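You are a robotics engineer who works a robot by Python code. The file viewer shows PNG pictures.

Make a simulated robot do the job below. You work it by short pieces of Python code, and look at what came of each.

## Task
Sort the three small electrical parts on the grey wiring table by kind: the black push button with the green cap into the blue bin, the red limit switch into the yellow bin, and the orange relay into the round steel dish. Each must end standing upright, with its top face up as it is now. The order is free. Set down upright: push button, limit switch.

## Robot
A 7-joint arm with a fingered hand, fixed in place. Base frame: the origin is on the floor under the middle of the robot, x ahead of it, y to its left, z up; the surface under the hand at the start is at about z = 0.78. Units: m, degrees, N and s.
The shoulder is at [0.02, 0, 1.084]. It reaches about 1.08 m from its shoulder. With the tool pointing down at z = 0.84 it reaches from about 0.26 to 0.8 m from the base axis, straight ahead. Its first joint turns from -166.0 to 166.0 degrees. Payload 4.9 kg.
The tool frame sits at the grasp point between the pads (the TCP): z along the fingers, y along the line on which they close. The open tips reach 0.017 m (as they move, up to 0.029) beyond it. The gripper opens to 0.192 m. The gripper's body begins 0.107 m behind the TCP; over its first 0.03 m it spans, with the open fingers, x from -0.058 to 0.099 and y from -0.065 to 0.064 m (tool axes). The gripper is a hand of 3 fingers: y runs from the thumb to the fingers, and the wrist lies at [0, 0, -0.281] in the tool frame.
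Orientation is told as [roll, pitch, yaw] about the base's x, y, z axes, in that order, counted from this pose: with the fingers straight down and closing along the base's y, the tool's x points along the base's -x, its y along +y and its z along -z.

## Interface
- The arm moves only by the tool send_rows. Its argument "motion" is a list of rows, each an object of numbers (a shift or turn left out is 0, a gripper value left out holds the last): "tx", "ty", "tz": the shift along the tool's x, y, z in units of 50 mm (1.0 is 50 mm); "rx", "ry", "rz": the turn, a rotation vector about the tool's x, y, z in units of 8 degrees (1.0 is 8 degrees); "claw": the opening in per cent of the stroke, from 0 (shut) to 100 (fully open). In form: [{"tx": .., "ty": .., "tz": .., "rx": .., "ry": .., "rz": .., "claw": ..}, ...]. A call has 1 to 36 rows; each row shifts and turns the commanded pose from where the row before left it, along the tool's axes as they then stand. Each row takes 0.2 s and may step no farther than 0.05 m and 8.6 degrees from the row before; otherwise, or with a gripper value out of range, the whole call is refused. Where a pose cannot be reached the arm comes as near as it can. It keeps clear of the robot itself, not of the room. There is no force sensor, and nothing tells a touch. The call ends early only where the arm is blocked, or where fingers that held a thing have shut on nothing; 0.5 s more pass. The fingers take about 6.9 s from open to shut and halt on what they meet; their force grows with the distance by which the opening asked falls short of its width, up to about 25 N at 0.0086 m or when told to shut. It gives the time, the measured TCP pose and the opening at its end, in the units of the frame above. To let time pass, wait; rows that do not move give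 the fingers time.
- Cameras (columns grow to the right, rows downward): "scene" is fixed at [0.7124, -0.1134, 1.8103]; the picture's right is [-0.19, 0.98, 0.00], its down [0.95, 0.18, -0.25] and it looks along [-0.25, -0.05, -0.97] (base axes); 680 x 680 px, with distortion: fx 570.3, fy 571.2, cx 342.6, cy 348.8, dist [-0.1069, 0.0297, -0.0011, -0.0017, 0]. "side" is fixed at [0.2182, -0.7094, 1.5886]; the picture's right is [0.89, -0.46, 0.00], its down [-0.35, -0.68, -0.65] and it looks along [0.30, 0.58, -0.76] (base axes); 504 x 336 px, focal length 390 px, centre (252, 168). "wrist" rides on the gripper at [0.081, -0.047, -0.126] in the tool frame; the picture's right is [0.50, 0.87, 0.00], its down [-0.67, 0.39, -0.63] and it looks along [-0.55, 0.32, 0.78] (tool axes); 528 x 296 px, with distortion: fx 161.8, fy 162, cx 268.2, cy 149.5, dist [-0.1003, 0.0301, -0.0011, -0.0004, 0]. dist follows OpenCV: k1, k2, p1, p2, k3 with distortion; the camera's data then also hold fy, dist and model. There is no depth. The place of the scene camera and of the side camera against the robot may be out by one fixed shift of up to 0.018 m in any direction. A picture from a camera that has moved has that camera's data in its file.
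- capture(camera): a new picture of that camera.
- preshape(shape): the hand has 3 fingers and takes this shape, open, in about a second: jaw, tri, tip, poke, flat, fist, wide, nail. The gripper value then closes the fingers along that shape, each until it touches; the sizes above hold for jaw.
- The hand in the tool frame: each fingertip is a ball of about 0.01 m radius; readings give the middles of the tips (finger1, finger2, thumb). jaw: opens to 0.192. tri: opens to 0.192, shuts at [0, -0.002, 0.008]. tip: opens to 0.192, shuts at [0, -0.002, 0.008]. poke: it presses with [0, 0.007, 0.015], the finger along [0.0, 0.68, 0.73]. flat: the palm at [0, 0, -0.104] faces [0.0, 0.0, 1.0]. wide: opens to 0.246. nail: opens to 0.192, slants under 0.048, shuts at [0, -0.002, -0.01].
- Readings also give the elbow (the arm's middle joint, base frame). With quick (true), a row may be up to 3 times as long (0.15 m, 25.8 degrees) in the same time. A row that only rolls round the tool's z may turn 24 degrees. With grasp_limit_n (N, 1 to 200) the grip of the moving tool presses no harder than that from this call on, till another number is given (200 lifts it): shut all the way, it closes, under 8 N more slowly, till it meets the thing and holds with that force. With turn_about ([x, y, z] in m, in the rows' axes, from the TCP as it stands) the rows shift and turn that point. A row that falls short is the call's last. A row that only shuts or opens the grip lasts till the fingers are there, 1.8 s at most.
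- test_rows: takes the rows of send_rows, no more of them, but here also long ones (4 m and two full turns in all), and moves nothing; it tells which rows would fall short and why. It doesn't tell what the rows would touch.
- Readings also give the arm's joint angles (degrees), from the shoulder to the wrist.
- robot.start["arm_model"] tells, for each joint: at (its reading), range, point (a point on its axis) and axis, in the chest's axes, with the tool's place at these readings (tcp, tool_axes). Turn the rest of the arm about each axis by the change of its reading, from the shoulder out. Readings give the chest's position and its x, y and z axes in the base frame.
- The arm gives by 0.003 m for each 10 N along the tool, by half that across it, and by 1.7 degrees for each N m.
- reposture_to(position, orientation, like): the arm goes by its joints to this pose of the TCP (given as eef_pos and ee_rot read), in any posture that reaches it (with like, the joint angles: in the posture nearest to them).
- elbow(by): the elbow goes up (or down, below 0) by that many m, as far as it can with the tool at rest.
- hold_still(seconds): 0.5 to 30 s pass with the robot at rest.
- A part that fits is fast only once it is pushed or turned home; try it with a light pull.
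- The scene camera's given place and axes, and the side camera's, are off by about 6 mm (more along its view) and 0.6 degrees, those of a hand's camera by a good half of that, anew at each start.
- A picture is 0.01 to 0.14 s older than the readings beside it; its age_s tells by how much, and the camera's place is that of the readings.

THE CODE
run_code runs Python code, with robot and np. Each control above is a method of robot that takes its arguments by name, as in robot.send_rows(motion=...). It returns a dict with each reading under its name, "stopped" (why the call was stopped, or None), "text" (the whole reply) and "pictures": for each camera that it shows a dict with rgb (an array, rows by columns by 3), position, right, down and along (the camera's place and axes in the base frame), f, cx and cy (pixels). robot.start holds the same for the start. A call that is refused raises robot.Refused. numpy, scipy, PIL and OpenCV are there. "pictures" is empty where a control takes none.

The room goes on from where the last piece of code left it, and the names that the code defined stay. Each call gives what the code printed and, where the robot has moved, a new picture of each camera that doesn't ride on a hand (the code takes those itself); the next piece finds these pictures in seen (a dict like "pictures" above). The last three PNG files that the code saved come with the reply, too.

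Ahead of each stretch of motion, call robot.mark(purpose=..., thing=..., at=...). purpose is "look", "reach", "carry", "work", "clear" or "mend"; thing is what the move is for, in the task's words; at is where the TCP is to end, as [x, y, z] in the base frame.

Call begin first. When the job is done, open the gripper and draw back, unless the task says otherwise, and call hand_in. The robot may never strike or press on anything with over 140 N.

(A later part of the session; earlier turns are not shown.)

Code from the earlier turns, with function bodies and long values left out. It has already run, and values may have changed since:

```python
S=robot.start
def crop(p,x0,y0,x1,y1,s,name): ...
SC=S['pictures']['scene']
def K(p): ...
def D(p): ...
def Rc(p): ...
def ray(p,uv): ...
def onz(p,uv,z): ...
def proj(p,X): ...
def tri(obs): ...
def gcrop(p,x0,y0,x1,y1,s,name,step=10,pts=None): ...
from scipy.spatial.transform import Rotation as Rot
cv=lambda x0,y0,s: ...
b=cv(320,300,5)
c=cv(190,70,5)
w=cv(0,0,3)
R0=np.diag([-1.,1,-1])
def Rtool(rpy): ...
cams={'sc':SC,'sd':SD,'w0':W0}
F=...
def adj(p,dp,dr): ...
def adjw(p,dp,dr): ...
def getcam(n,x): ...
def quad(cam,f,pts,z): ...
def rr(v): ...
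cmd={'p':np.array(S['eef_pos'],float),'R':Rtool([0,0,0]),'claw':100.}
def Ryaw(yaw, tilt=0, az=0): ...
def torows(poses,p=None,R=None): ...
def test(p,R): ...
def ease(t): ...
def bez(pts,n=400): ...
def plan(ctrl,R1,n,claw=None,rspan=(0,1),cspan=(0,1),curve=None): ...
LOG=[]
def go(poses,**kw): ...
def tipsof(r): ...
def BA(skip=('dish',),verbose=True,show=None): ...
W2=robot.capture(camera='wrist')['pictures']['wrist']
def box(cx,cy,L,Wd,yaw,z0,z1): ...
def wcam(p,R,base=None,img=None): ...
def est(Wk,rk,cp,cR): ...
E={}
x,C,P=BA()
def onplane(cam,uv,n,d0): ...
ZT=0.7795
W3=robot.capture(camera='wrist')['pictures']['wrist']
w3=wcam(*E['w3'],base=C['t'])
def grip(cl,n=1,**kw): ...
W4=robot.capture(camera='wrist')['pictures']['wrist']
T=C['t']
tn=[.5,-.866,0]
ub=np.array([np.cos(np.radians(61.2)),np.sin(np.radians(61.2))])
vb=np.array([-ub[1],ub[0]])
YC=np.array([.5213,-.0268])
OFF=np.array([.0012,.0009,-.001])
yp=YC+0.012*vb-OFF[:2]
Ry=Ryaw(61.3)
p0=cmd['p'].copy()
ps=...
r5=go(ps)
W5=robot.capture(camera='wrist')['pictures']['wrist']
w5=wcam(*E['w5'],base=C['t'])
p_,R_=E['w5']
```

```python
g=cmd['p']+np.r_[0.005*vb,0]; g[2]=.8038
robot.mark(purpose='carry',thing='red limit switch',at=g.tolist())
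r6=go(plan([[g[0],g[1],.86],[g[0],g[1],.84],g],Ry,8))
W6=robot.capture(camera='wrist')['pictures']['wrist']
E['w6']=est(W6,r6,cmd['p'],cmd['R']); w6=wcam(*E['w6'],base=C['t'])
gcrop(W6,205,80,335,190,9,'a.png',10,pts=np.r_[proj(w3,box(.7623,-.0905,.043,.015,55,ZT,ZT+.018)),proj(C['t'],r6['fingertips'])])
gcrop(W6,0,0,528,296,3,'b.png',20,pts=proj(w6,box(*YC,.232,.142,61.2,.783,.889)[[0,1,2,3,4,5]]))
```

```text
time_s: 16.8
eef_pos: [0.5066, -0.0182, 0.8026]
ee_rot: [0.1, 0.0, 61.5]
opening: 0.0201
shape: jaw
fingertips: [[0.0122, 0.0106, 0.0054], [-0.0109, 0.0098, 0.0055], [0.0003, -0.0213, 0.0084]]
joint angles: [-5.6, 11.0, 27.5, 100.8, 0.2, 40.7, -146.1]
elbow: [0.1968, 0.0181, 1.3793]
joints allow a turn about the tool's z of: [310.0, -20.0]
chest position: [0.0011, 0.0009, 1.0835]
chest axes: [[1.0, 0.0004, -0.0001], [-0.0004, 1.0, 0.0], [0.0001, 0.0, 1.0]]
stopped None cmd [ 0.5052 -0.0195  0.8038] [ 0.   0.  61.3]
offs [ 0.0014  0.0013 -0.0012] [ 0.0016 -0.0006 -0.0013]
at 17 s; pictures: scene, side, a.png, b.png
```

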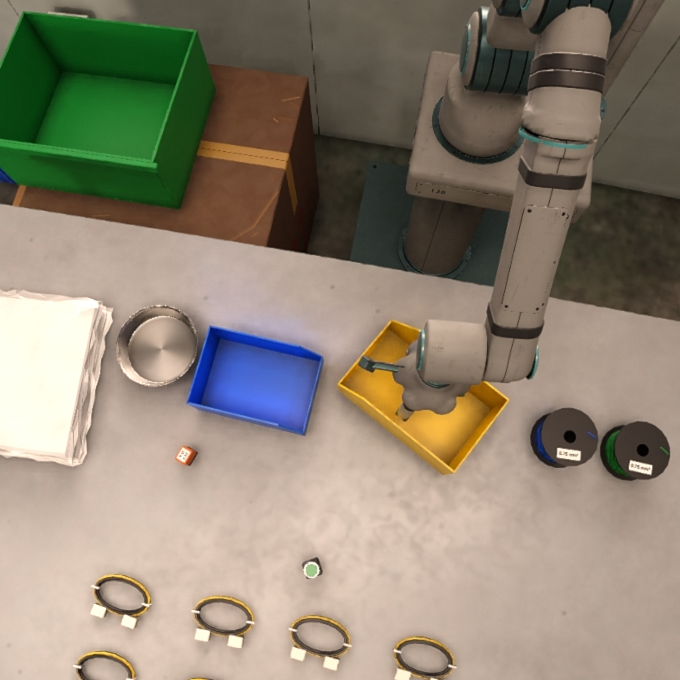

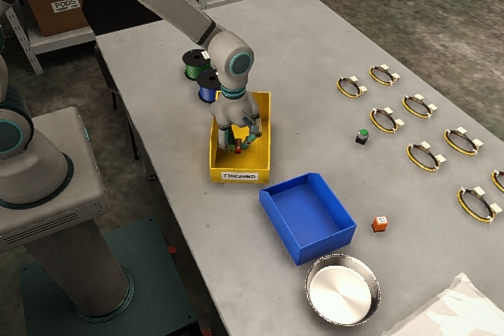

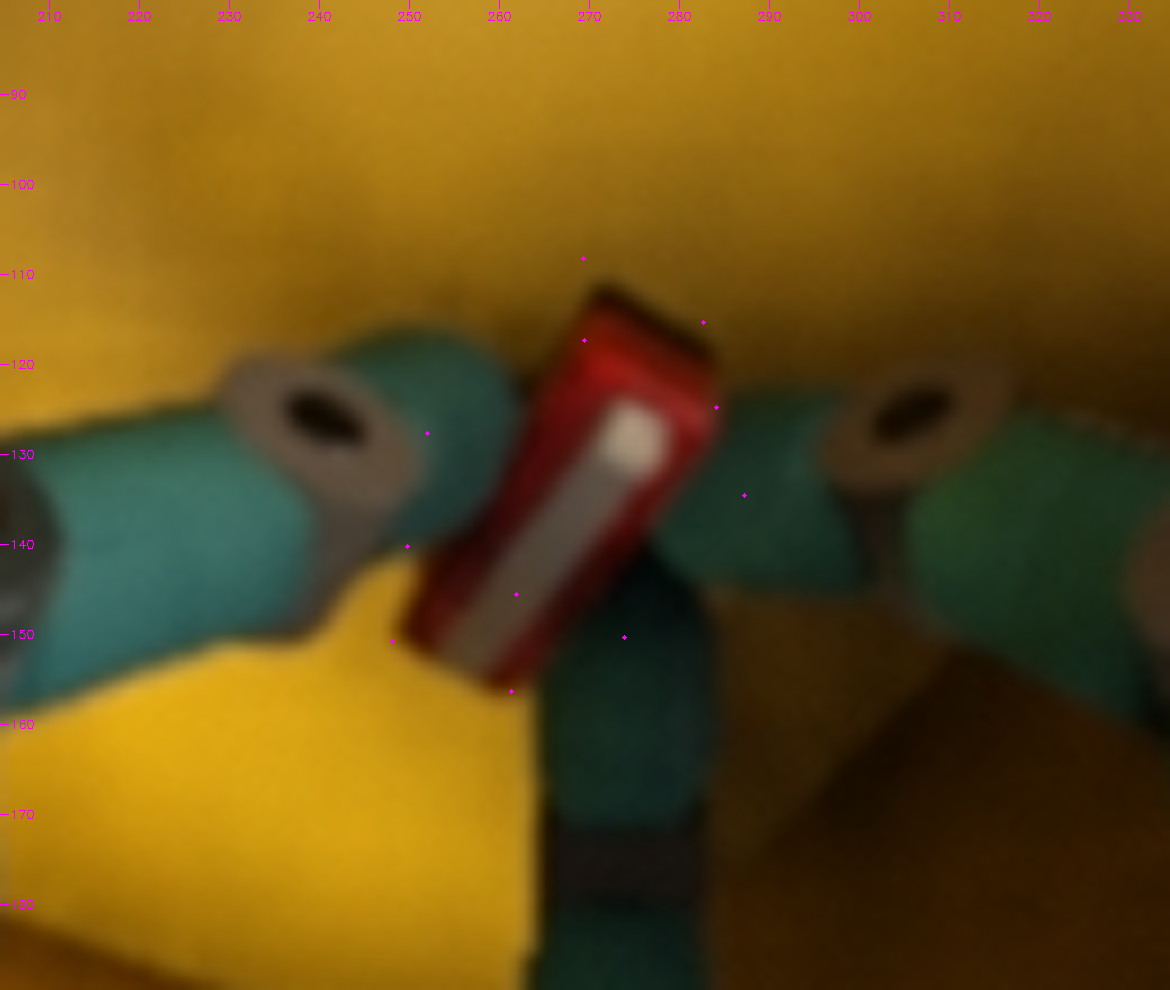

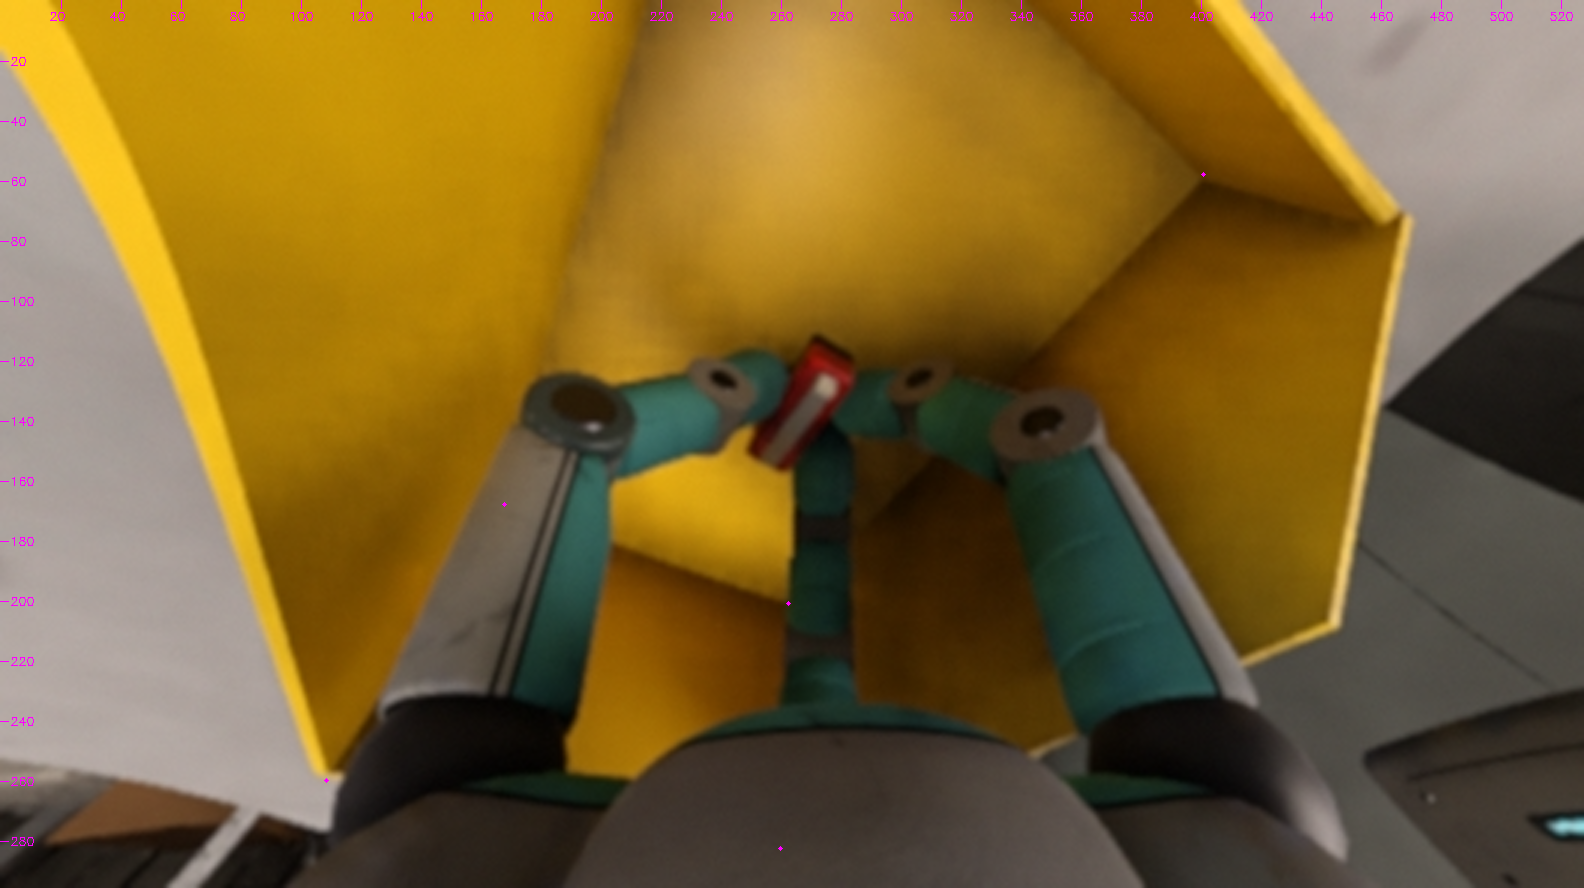

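```python
p_,R_=E['w6']
for uv in[(58,83),(46.5,93),(77,146),(68,151),(443,207),(412,220)]: print('rim',R_.T@(onz(w6,uv,.889)-p_))
for z in(.780,.782,.784):
    print(z,[float(np.round((R_.T@(onz(w6,uv,z)-p_))[1],4)) for uv in[(213,2),(192,73),(182,115),(400,60),(350,112),(311,152),(288,175)]])
print(tri([(w5,(365.3,52.3)),(w6,(400,59.8)),(C['sc'],b(350,146))]))
print(tri([(w5,(401.3,24.3)),(w6,(465,10)),(C['sc'],b(288,55)),(C['sd'],c(77,617))]))
print(tri([(w5,(378,134.5)),(w6,(445,208.5)),(C['sc'],b(499,151))]))
def cen(Wk):
    im=Wk['rgb'][120:137,267:284,2].astype(float); m=np.clip(im-im.max()*.6,0,None); yy,xx=np.mgrid[120:137,267:284]; return (xx*m).sum()/m.sum(),(yy*m).sum()/m.sum()
print(cen(W4),cen(W5),cen(W6))
am=S['arm_model']
def fk(q):
    p=np.array(am['tcp']);R=np.array(am['tool_axes']).T
    for i in range(6,-1,-1):
        M=Rot.from_rotvec(np.array(am['axis'][i])*np.radians(q[i]-am['at'][i])).as_matrix(); o=np.array(am['point'][i]); p=o+M@(p-o); R=M@R
    return p+[0,0,1.0835],Rot.from_matrix(R@R0).as_euler('xyz',degrees=True)
for r in LOG: print(fk(r['joint angles']),r['eef_pos'])
```

```text
rim [ 0.0448 -0.0855 -0.0866]
rim [ 0.0404 -0.0883 -0.0866]
rim [ 0.0231 -0.0858 -0.0865]
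rim [ 0.0191 -0.0887 -0.0865]
rim [ 0.0632  0.0546 -0.0864]
rim [ 0.0489  0.0542 -0.0864]
0.78 [-0.0884, -0.0885, -0.0873, 0.0583, 0.0576, 0.057, 0.0564]
0.782 [-0.0878, -0.088, -0.0868, 0.0568, 0.0562, 0.0555, 0.055]
0.784 [-0.0873, -0.0874, -0.0863, 0.0554, 0.0547, 0.0541, 0.0535]
(array([ 0.4006, -0.0925,  0.7801]), [array([ 0.53, -0.63]), array([ 0.14, -0.36]), array([0.49, 0.28])])
(array([ 0.3697, -0.1215,  0.7778]), [array([ 0.52, -1.06]), array([0.5 , 2.48]), array([0.23, 0.36]), array([0.28, 0.34])])
(array([ 0.4254, -0.0468,  0.8884]), [array([ 1.14, -0.17]), array([ 0.36, -0.49]), array([0.29, 0.54])])
(np.float64(276.1807815113273), np.float64(128.66702143834576)) (np.float64(274.8685010398336), np.float64(128.17293233082708)) (np.float64(274.8099046970728), np.float64(128.46528250510553))
(array([ 0.7053, -0.1646,  0.8529]), array([ 0.3   ,  0.0473, 54.2582])) [0.7061, -0.1651, 0.8535]
(array([ 0.755 , -0.0869,  0.83  ]), array([ 0.2108,  0.0233, 54.2639])) [0.7557, -0.0866, 0.8306]
(array([ 0.7573, -0.087 ,  0.7999]), array([ 0.1275, -0.0318, 54.2604])) [0.7568, -0.0869, 0.7989]
(array([ 0.7573, -0.087 ,  0.7999]), array([ 0.1275, -0.0318, 54.2604])) [0.7567, -0.0869, 0.7991]
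(array([ 0.5105, -0.023 ,  0.87  ]), array([ 0.1597, -0.0811, 61.466 ])) [0.5124, -0.0233, 0.8692]
(array([ 0.507 , -0.0201,  0.8034]), array([ 0.0664, -0.1197, 61.5459])) [0.5066, -0.0182, 0.8026]
at 17 s; pictures: none, as the robot has not moved
```

```python
g=cmd['p']-[0,0,.0011]
robot.mark(purpose='clear',thing='red limit switch',at=g.tolist())
r7=go([(g,Ry,None),(g,Ry,20)])
W7=robot.capture(camera='wrist')['pictures']['wrist']
gcrop(W7,205,80,335,190,9,'a.png',10,pts=np.r_[proj(w3,box(.7623,-.0905,.043,.015,55,ZT,ZT+.018)),proj(C['t'],r7['fingertips'])])
print(cen(W7))
gcrop(W3,120,45,205,115,13,'b.png',5)
```

```text
time_s: 18.3
eef_pos: [0.5069, -0.0203, 0.8022]
ee_rot: [0.1, -0.1, 61.5]
opening: 0.0409
shape: jaw
fingertips: [[0.0245, 0.0141, 0.0084], [-0.0253, 0.015, 0.0075], [-0.0006, -0.0301, 0.0091]]
joint angles: [-5.6, 11.1, 27.6, 100.8, 0.3, 40.5, -146.1]
elbow: [0.1966, 0.0167, 1.3773]
joints allow a turn about the tool's z of: [310.0, -20.0]
chest position: [0.001, 0.0009, 1.0835]
chest axes: [[1.0, 0.0004, 0.0], [-0.0004, 1.0, 0.0], [0.0, 0.0, 1.0]]
stopped None cmd [ 0.5052 -0.0195  0.8027] [ 0.   0.  61.3]
(np.float64(275.85583835243835), np.float64(128.84962113852734))
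at 18 s; pictures: scene, side, a.png, b.png
```

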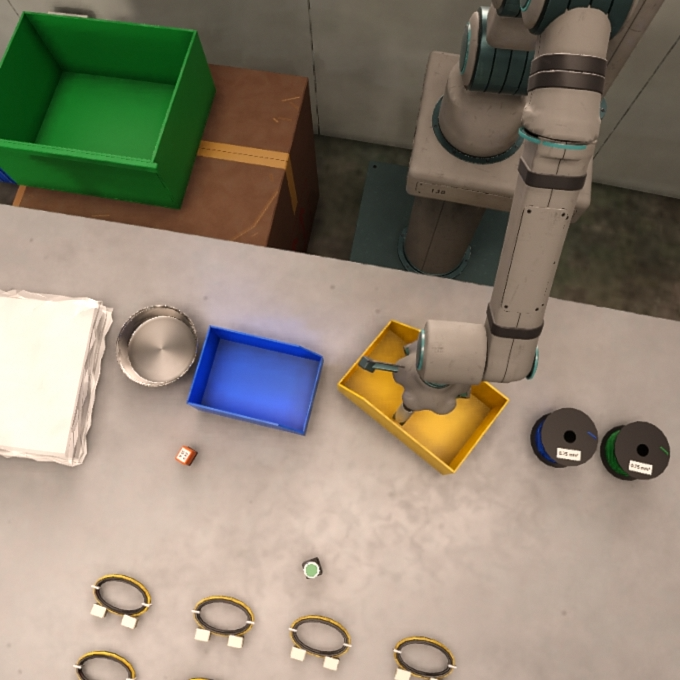

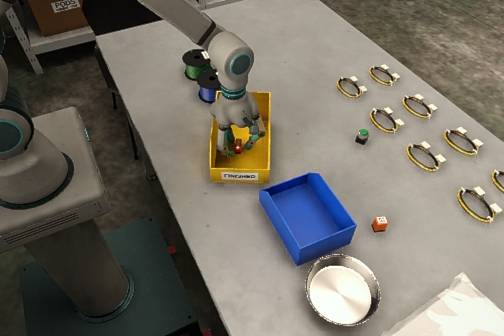

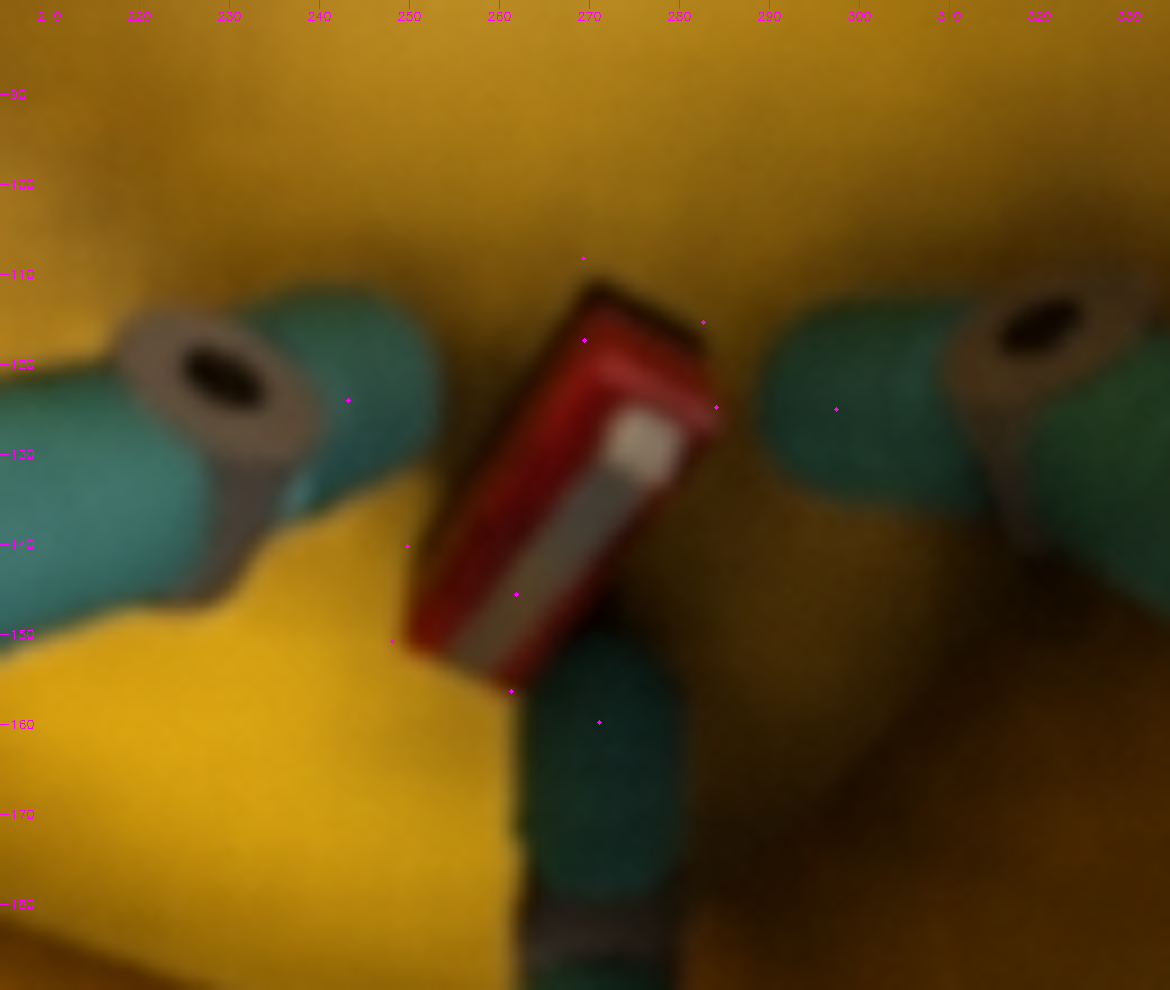

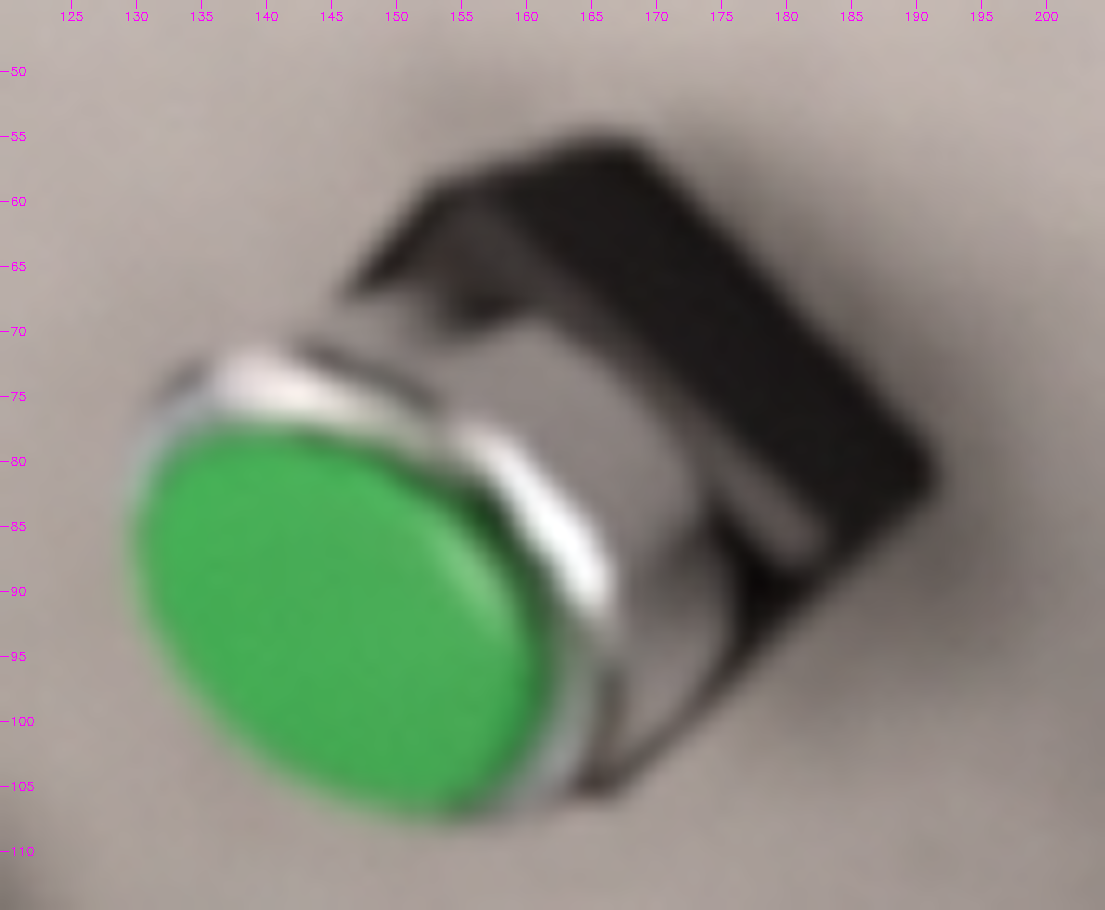

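```python
F['cap']['w3']=(144.8,93); cams['w3']=wcam(*E['w3'],img=W3)
print(tri([(C['sc'],F['cap']['sc']),(C['sd'],F['cap']['sd']),(C['w2'],(165,79.3)),(w3,(144.8,93))]))
quad(w3,lambda u,v:(u,v),[(167.8,53.7),(192.8,81.2)],ZT)
for h in(.015,.017,.019): print(h);quad(w3,lambda u,v:(u,v),[(152.8,58),(181.5,90),(164,107.5)],ZT+h)
def circ(cx,cy,r,z,n=24):
    t=np.linspace(0,2*np.pi,n,endpoint=False);return np.c_[cx+r*np.cos(t),cy+r*np.sin(t),np.full(n,z)]
def btn(cx,cy,yaw=30,z=None):
    z=ZT if z is None else z
    return np.r_[box(cx,cy,.0275,.0275,yaw,z,z+.017),circ(cx,cy,.0133,z+.017),circ(cx,cy,.0133,z+.032),circ(cx,cy,.011,z+.037)]
gcrop(W3,120,45,205,115,13,'a.png',5,pts=proj(w3,btn(.8379,-.1514)))
gcrop(W2,140,40,210,100,15,'b.png',5,pts=proj(C['w2'],btn(.8379,-.1514)))
for z in(.812,.86):
  for t in (8,9,10,11): print(z,t,test([.836,-.152,z],Ryaw(30,t,-10)).split('\n')[0])
```

```text
(array([ 0.8379, -0.1511,  0.8167]), [array([0.26, 0.07]), array([ 0.16, -0.29]), array([ 0.17, -0.32]), array([ 0.59, -1.04])])
 centre [ 0.8263 -0.1566  0.7795]
   [ 0.8326 -0.1684  0.7795] 0.0267 118.1
   [ 0.82   -0.1449  0.7795] 0.0267 -61.9
0.015
 centre [ 0.836  -0.1471  0.7945]
   [ 0.8365 -0.1683  0.7945] 0.0281 115.0
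   [ 0.8246 -0.1429  0.7945] 0.0256 29.8
   [ 0.8468 -0.1302  0.7945] 0.0395 -105.2
0.017
 centre [ 0.8347 -0.1476  0.7965]
   [ 0.8351 -0.1685  0.7965] 0.0276 115.0
   [ 0.8235 -0.1435  0.7965] 0.0252 29.8
   [ 0.8453 -0.1309  0.7965] 0.0389 -105.2
0.019
 centre [ 0.8333 -0.1481  0.7985]
   [ 0.8338 -0.1687  0.7985] 0.0272 115.0
   [ 0.8223 -0.144   0.7985] 0.0248 29.8
   [ 0.8438 -0.1317  0.7985] 0.0383 -105.2
0.812 8 every row is in reach
0.812 9 every row is in reach
0.812 10 every row is in reach
0.812 11 every row is in reach
0.86 8 every row is in reach
0.86 9 every row is in reach
0.86 10 every row is in reach
0.86 11 every row is in reach
at 18 s; pictures: scene, side, a.png, b.png
```

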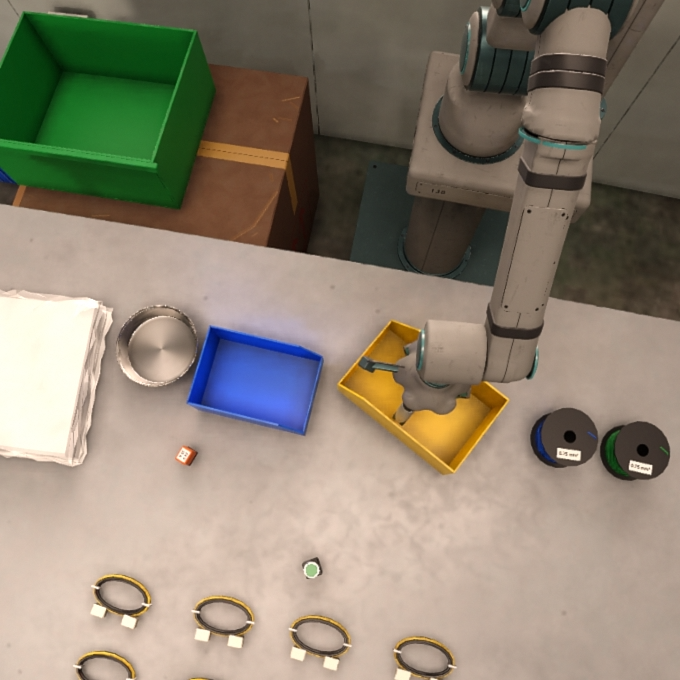

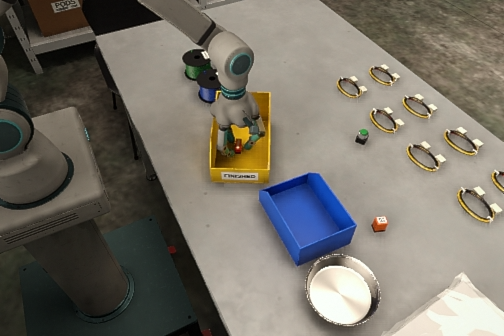

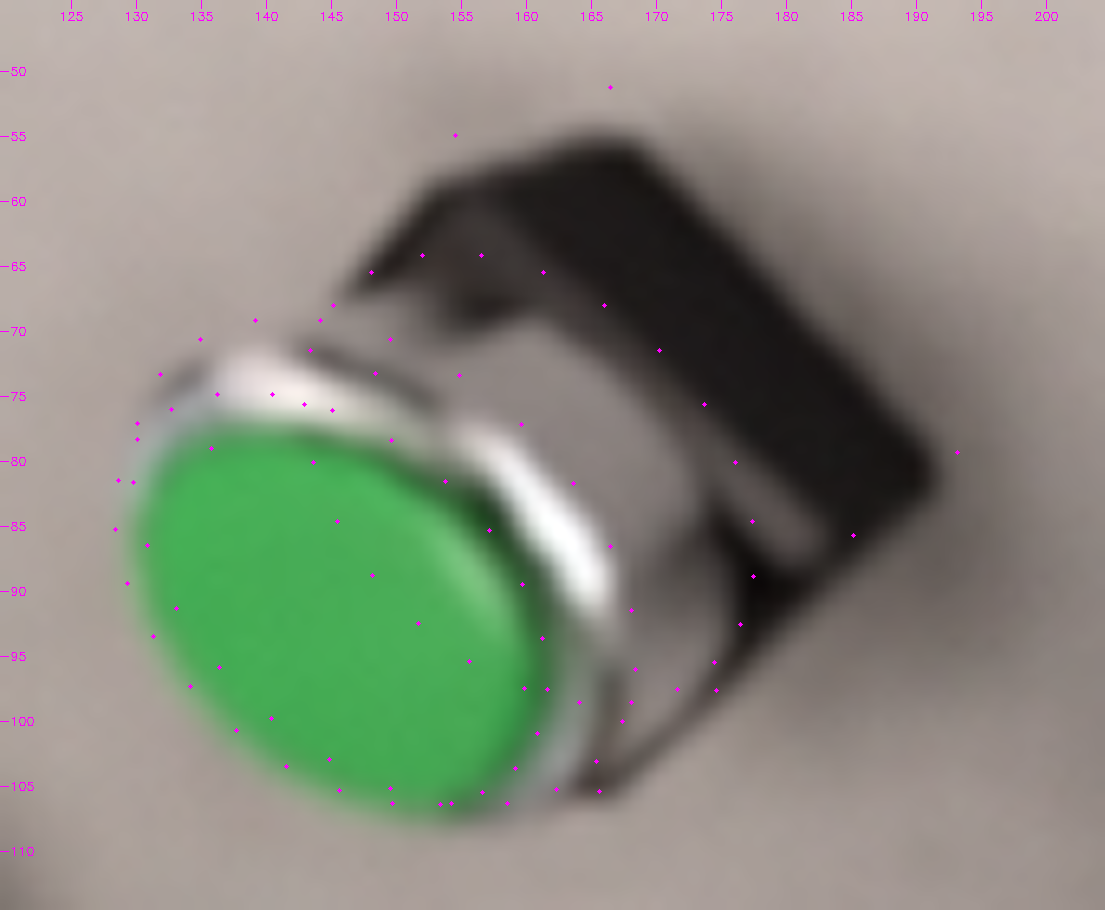

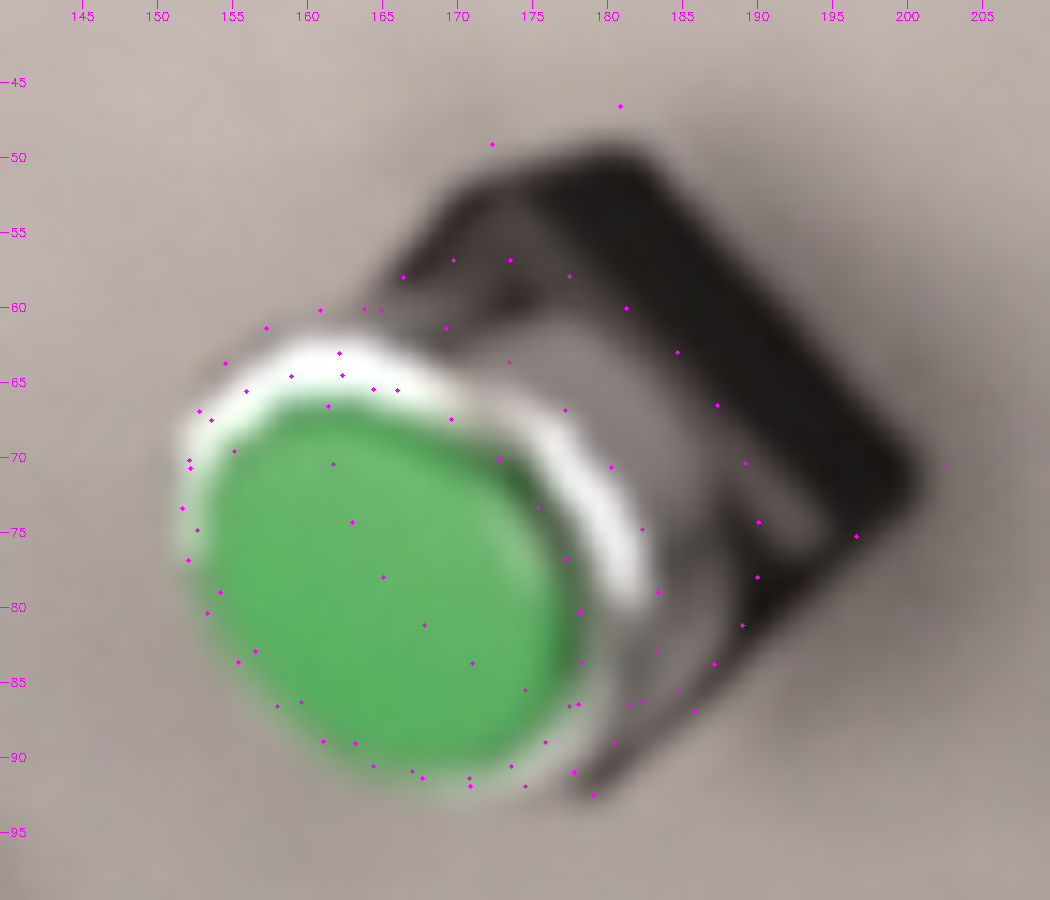

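```python
OFF=np.array([.0014,.0009,-.001])
Rb=Ryaw(28.5,9.4,-25)
def btn(cx,cy,yaw=28.5,z=None):
    z=ZT if z is None else z
    return np.r_[box(cx,cy,.0265,.0265,yaw,z,z+.021),circ(cx,cy,.0127,z+.032),circ(cx,cy,.011,z+.037)]
BT=np.array([.838,-.1505])
gb=np.r_[BT,ZT+.0155]+np.r_[0.0032*Rb[:2,1],0]-0.008*Rb[:,2]-OFF
ab=gb+[0,0,.046]
p0=cmd['p'].copy(); up=p0.copy(); up[2]=.905
ps1=plan([up],Ry,7)
save=dict(cmd); cmd['p']=up
ps2=plan([up+[0,0,.06],up+[.06,-.025,.08],[ab[0]-.03,ab[1],.95],ab],Rb,15,claw=26,rspan=(.1,.85),cspan=(.25,.7))
cmd.update(save)
for q,_,_ in ps2: print(q,round((q[:2]-YC)@vb+.0745,3))
t=robot.test_rows(motion=torows(ps1+ps2+[(gb,Rb,None)]))['text'];print(t)
assert t.startswith('every row')
assert all(q[2]>.935 for q,_,_ in ps2 if abs((q[:2]-YC)@vb+.0745)<.06)
robot.mark(purpose='clear',thing='red limit switch',at=up.tolist())
go(ps1)
robot.mark(purpose='reach',thing='black push button with the green cap',at=gb.tolist())
r8=go(ps2)
W8=robot.capture(camera='wrist')['pictures']['wrist']
E['w8']=est(W8,r8,cmd['p'],cmd['R']); w8=wcam(*E['w8'],base=C['t'])
gcrop(W8,205,60,335,180,8,'a.png',10,pts=np.r_[proj(w8,btn(*BT)),proj(C['t'],r8['fingertips'])])
gcrop(W8,0,0,528,296,3,'b.png',20)
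```

```text
[ 0.5053 -0.0196  0.9096] 0.092
[ 0.5078 -0.0206  0.9227] 0.089
[ 0.5193 -0.0255  0.9403] 0.077
[ 0.5433 -0.0356  0.9529] 0.051
[ 0.5753 -0.0491  0.9586] 0.016
[ 0.6121 -0.0645  0.9586] -0.023
[ 0.6512 -0.0808  0.9542] -0.065
[ 0.6908 -0.097   0.9458] -0.108
[ 0.7289 -0.1122  0.9339] -0.149
[ 0.7633 -0.1256  0.919 ] -0.185
[ 0.7921 -0.1362  0.9017] -0.216
[ 0.8136 -0.1434  0.8833] -0.238
[ 0.8266 -0.147   0.8663] -0.251
[ 0.8325 -0.148   0.8542] -0.257
[ 0.8339 -0.1481  0.8499] -0.258
every row is in reach
fingertips at the last pose, as now bent (base frame): [[0.808, -0.149, 0.791], [0.852, -0.124, 0.796], [0.851, -0.176, 0.799]]
time_s: 19.0
eef_pos: [0.5079, -0.0192, 0.8206]
ee_rot: [0.0, -0.1, 61.5]
opening: 0.0379
shape: jaw
fingertips: [[0.0242, 0.0144, 0.0065], [-0.0247, 0.0135, 0.0073], [-0.0008, -0.0277, 0.0077]]
joint angles: [-5.6, 9.4, 26.7, 101.2, 0.2, 42.6, -146.0]
elbow: [0.1888, 0.0155, 1.3852]
joints allow a turn about the tool's z of: [310.0, -20.0]
chest position: [0.0011, 0.0009, 1.0835]
chest axes: [[1.0, 0.0004, -0.0001], [-0.0004, 1.0, 0.0], [0.0001, 0.0, 1.0]]
stopped in row 3: the held thing left the tool; the commanded pose is now the measured one
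stopped stopped in row 3: the held thing left the tool; the commanded pose is now the measured one cmd [ 0.5052 -0.0195  0.905 ] [ 0.   0.  61.3]
time_s: 22.5
eef_pos: [0.8451, -0.1483, 0.8046]
ee_rot: [-8.9, -7.3, 28.9]
opening: 0.0479
shape: jaw
fingertips: [[0.0069, 0.0019, -0.0116], [-0.0296, 0.018, 0.0086], [-0.0003, -0.0329, 0.008]]
joint angles: [4.4, 76.9, -0.1, 25.6, -3.8, 66.8, -121.5]
elbow: [0.3786, -0.0286, 1.1271]
joints allow a turn about the tool's z of: [290.0, -50.0]
chest position: [-0.001, 0.0004, 1.0835]
chest axes: [[1.0, 0.0004, 0.0012], [-0.0004, 1.0, -0.0003], [-0.0012, 0.0003, 1.0]]
stopped None cmd [ 0.8339 -0.1481  0.8499] [-7.5802 -5.5751 28.8696]
offs [ 0.0112 -0.0002 -0.0453] [ 0.0097  0.0004 -0.046 ]
at 22 s; pictures: scene, side, a.png, b.png
```

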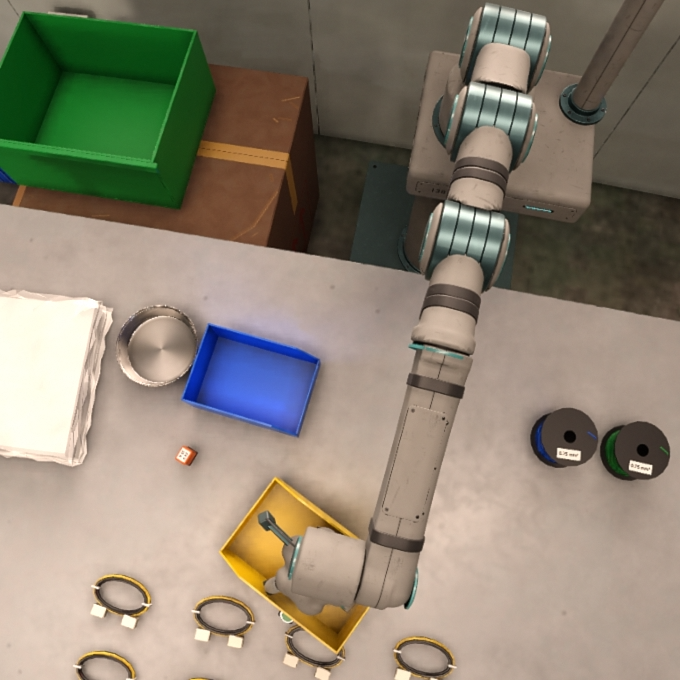

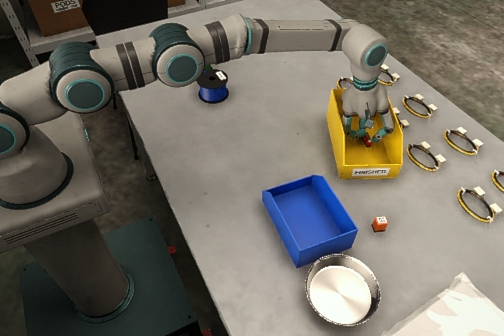

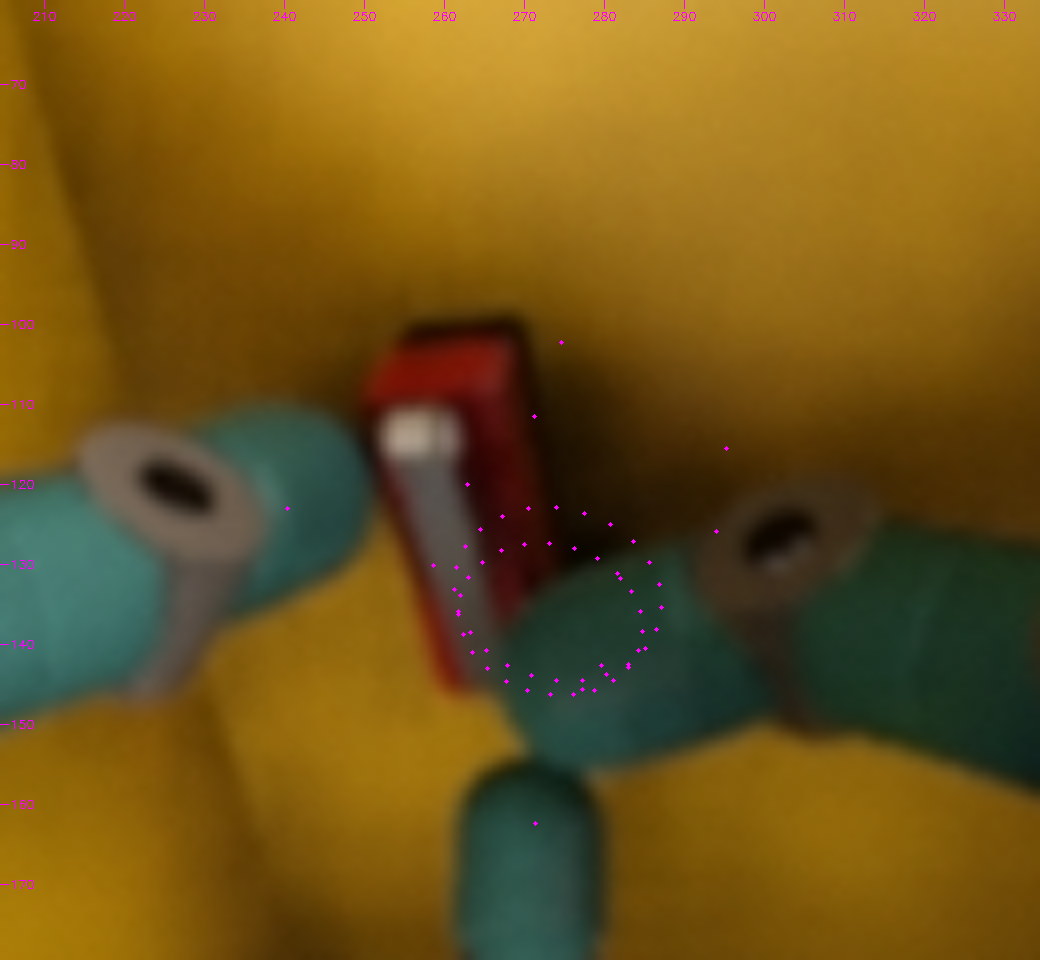

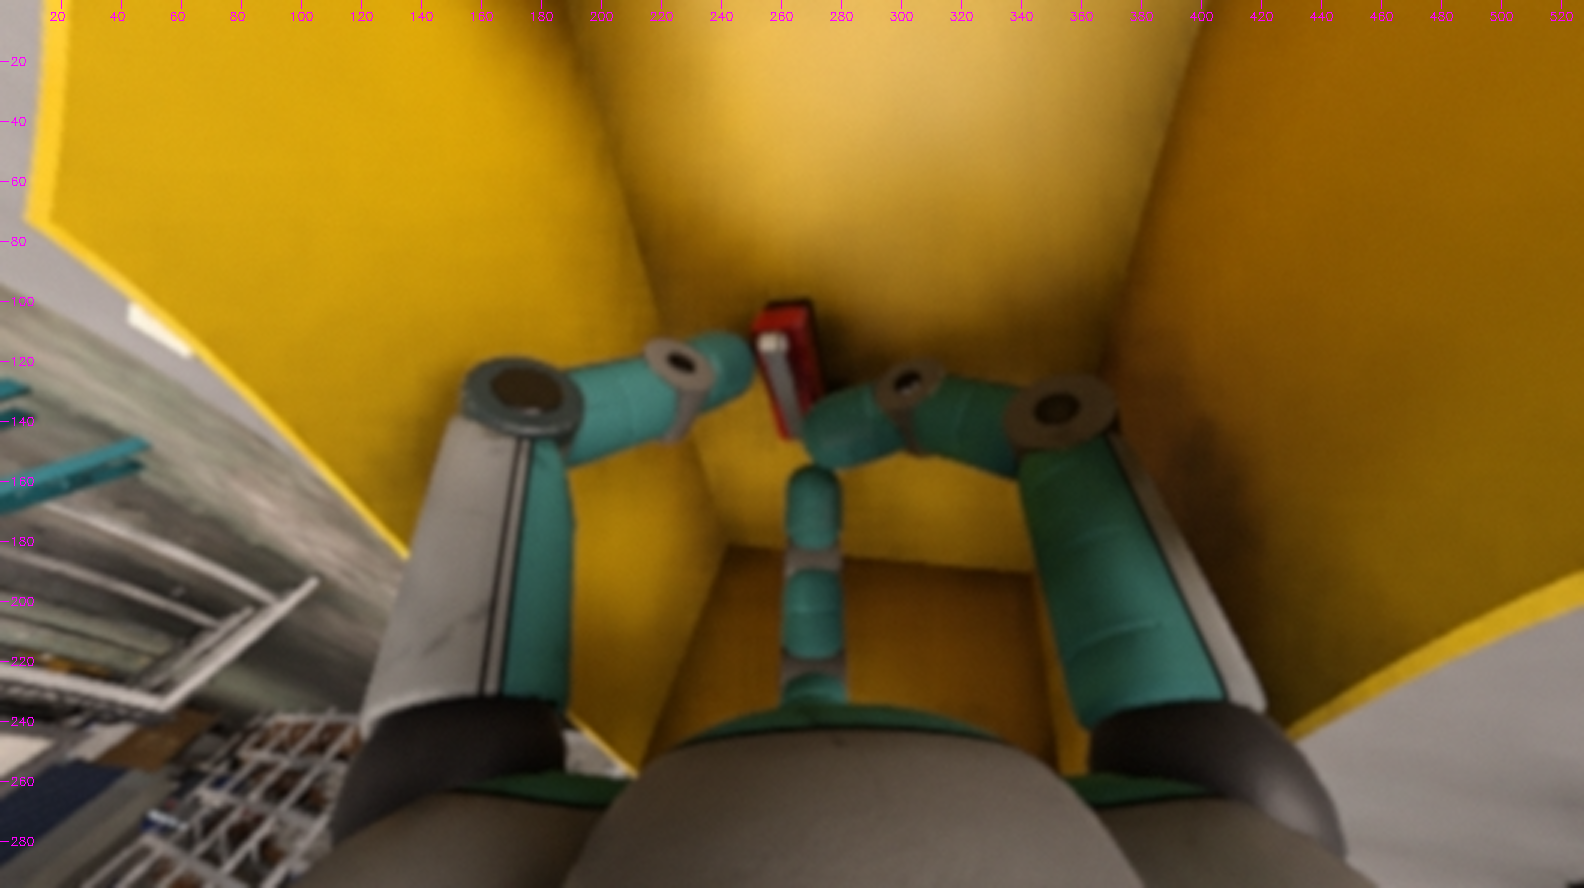

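```python
SC8=seen['scene'];SD8=seen['side']
gcrop(SC8,180,460,470,680,5,'a.png',10)
gcrop(SD8,310,60,460,200,8,'b.png',10)
gcrop(SC,180,460,470,680,5,'c.png',10)
print(tipsof(r8), fk(r8['joint angles']))
w8=wcam(np.array(r8['eef_pos']),Rtool(r8['ee_rot']),base=C['t'])
print('switch');quad(w8,lambda u,v:(u,v),[(255,100),(270,99)],.7825);quad(w8,lambda u,v:(u,v),[(250,110),(266.5,109),(259.5,146.5)],.8005)
print('floor');quad(w8,lambda u,v:(u,v),[(188,2),(219,100),(241,181.5),(342,190.5),(376,90),(401,2)],.7825)
```

```text
[[ 0.8361 -0.1491  0.8148]
 [ 0.8641 -0.119   0.7972]
 [ 0.862  -0.1775  0.8018]] (array([ 0.846 , -0.1489,  0.8044]), array([-8.8525, -7.2079, 28.8263]))
switch
 centre [ 0.8393 -0.1824  0.7825]
   [ 0.8461 -0.1852  0.7825] 0.0147 157.1
   [ 0.8326 -0.1795  0.7825] 0.0147 -22.9
 centre [ 0.847  -0.1694  0.8005]
   [ 0.8465 -0.1839  0.8005] 0.0149 157.6
   [ 0.8328 -0.1783  0.8005] 0.0434 48.2
   [ 0.8616 -0.1459  0.8005] 0.0409 -111.7
floor
 centre [ 0.8256 -0.156   0.7825]
   [ 0.8478 -0.2733  0.7825] 0.0776 65.8
   [ 0.8797 -0.2025  0.7825] 0.1292 62.1
   [ 0.9402 -0.0884  0.7825] 0.1442 154.7
   [ 0.8098 -0.0269  0.7825] 0.1355 -116.6
   [ 0.7492 -0.148   0.7825] 0.0539 -114.4
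   [ 0.7269 -0.1972  0.7825] 0.1429 -32.2
at 22 s; pictures: a.png, b.png, c.png
```

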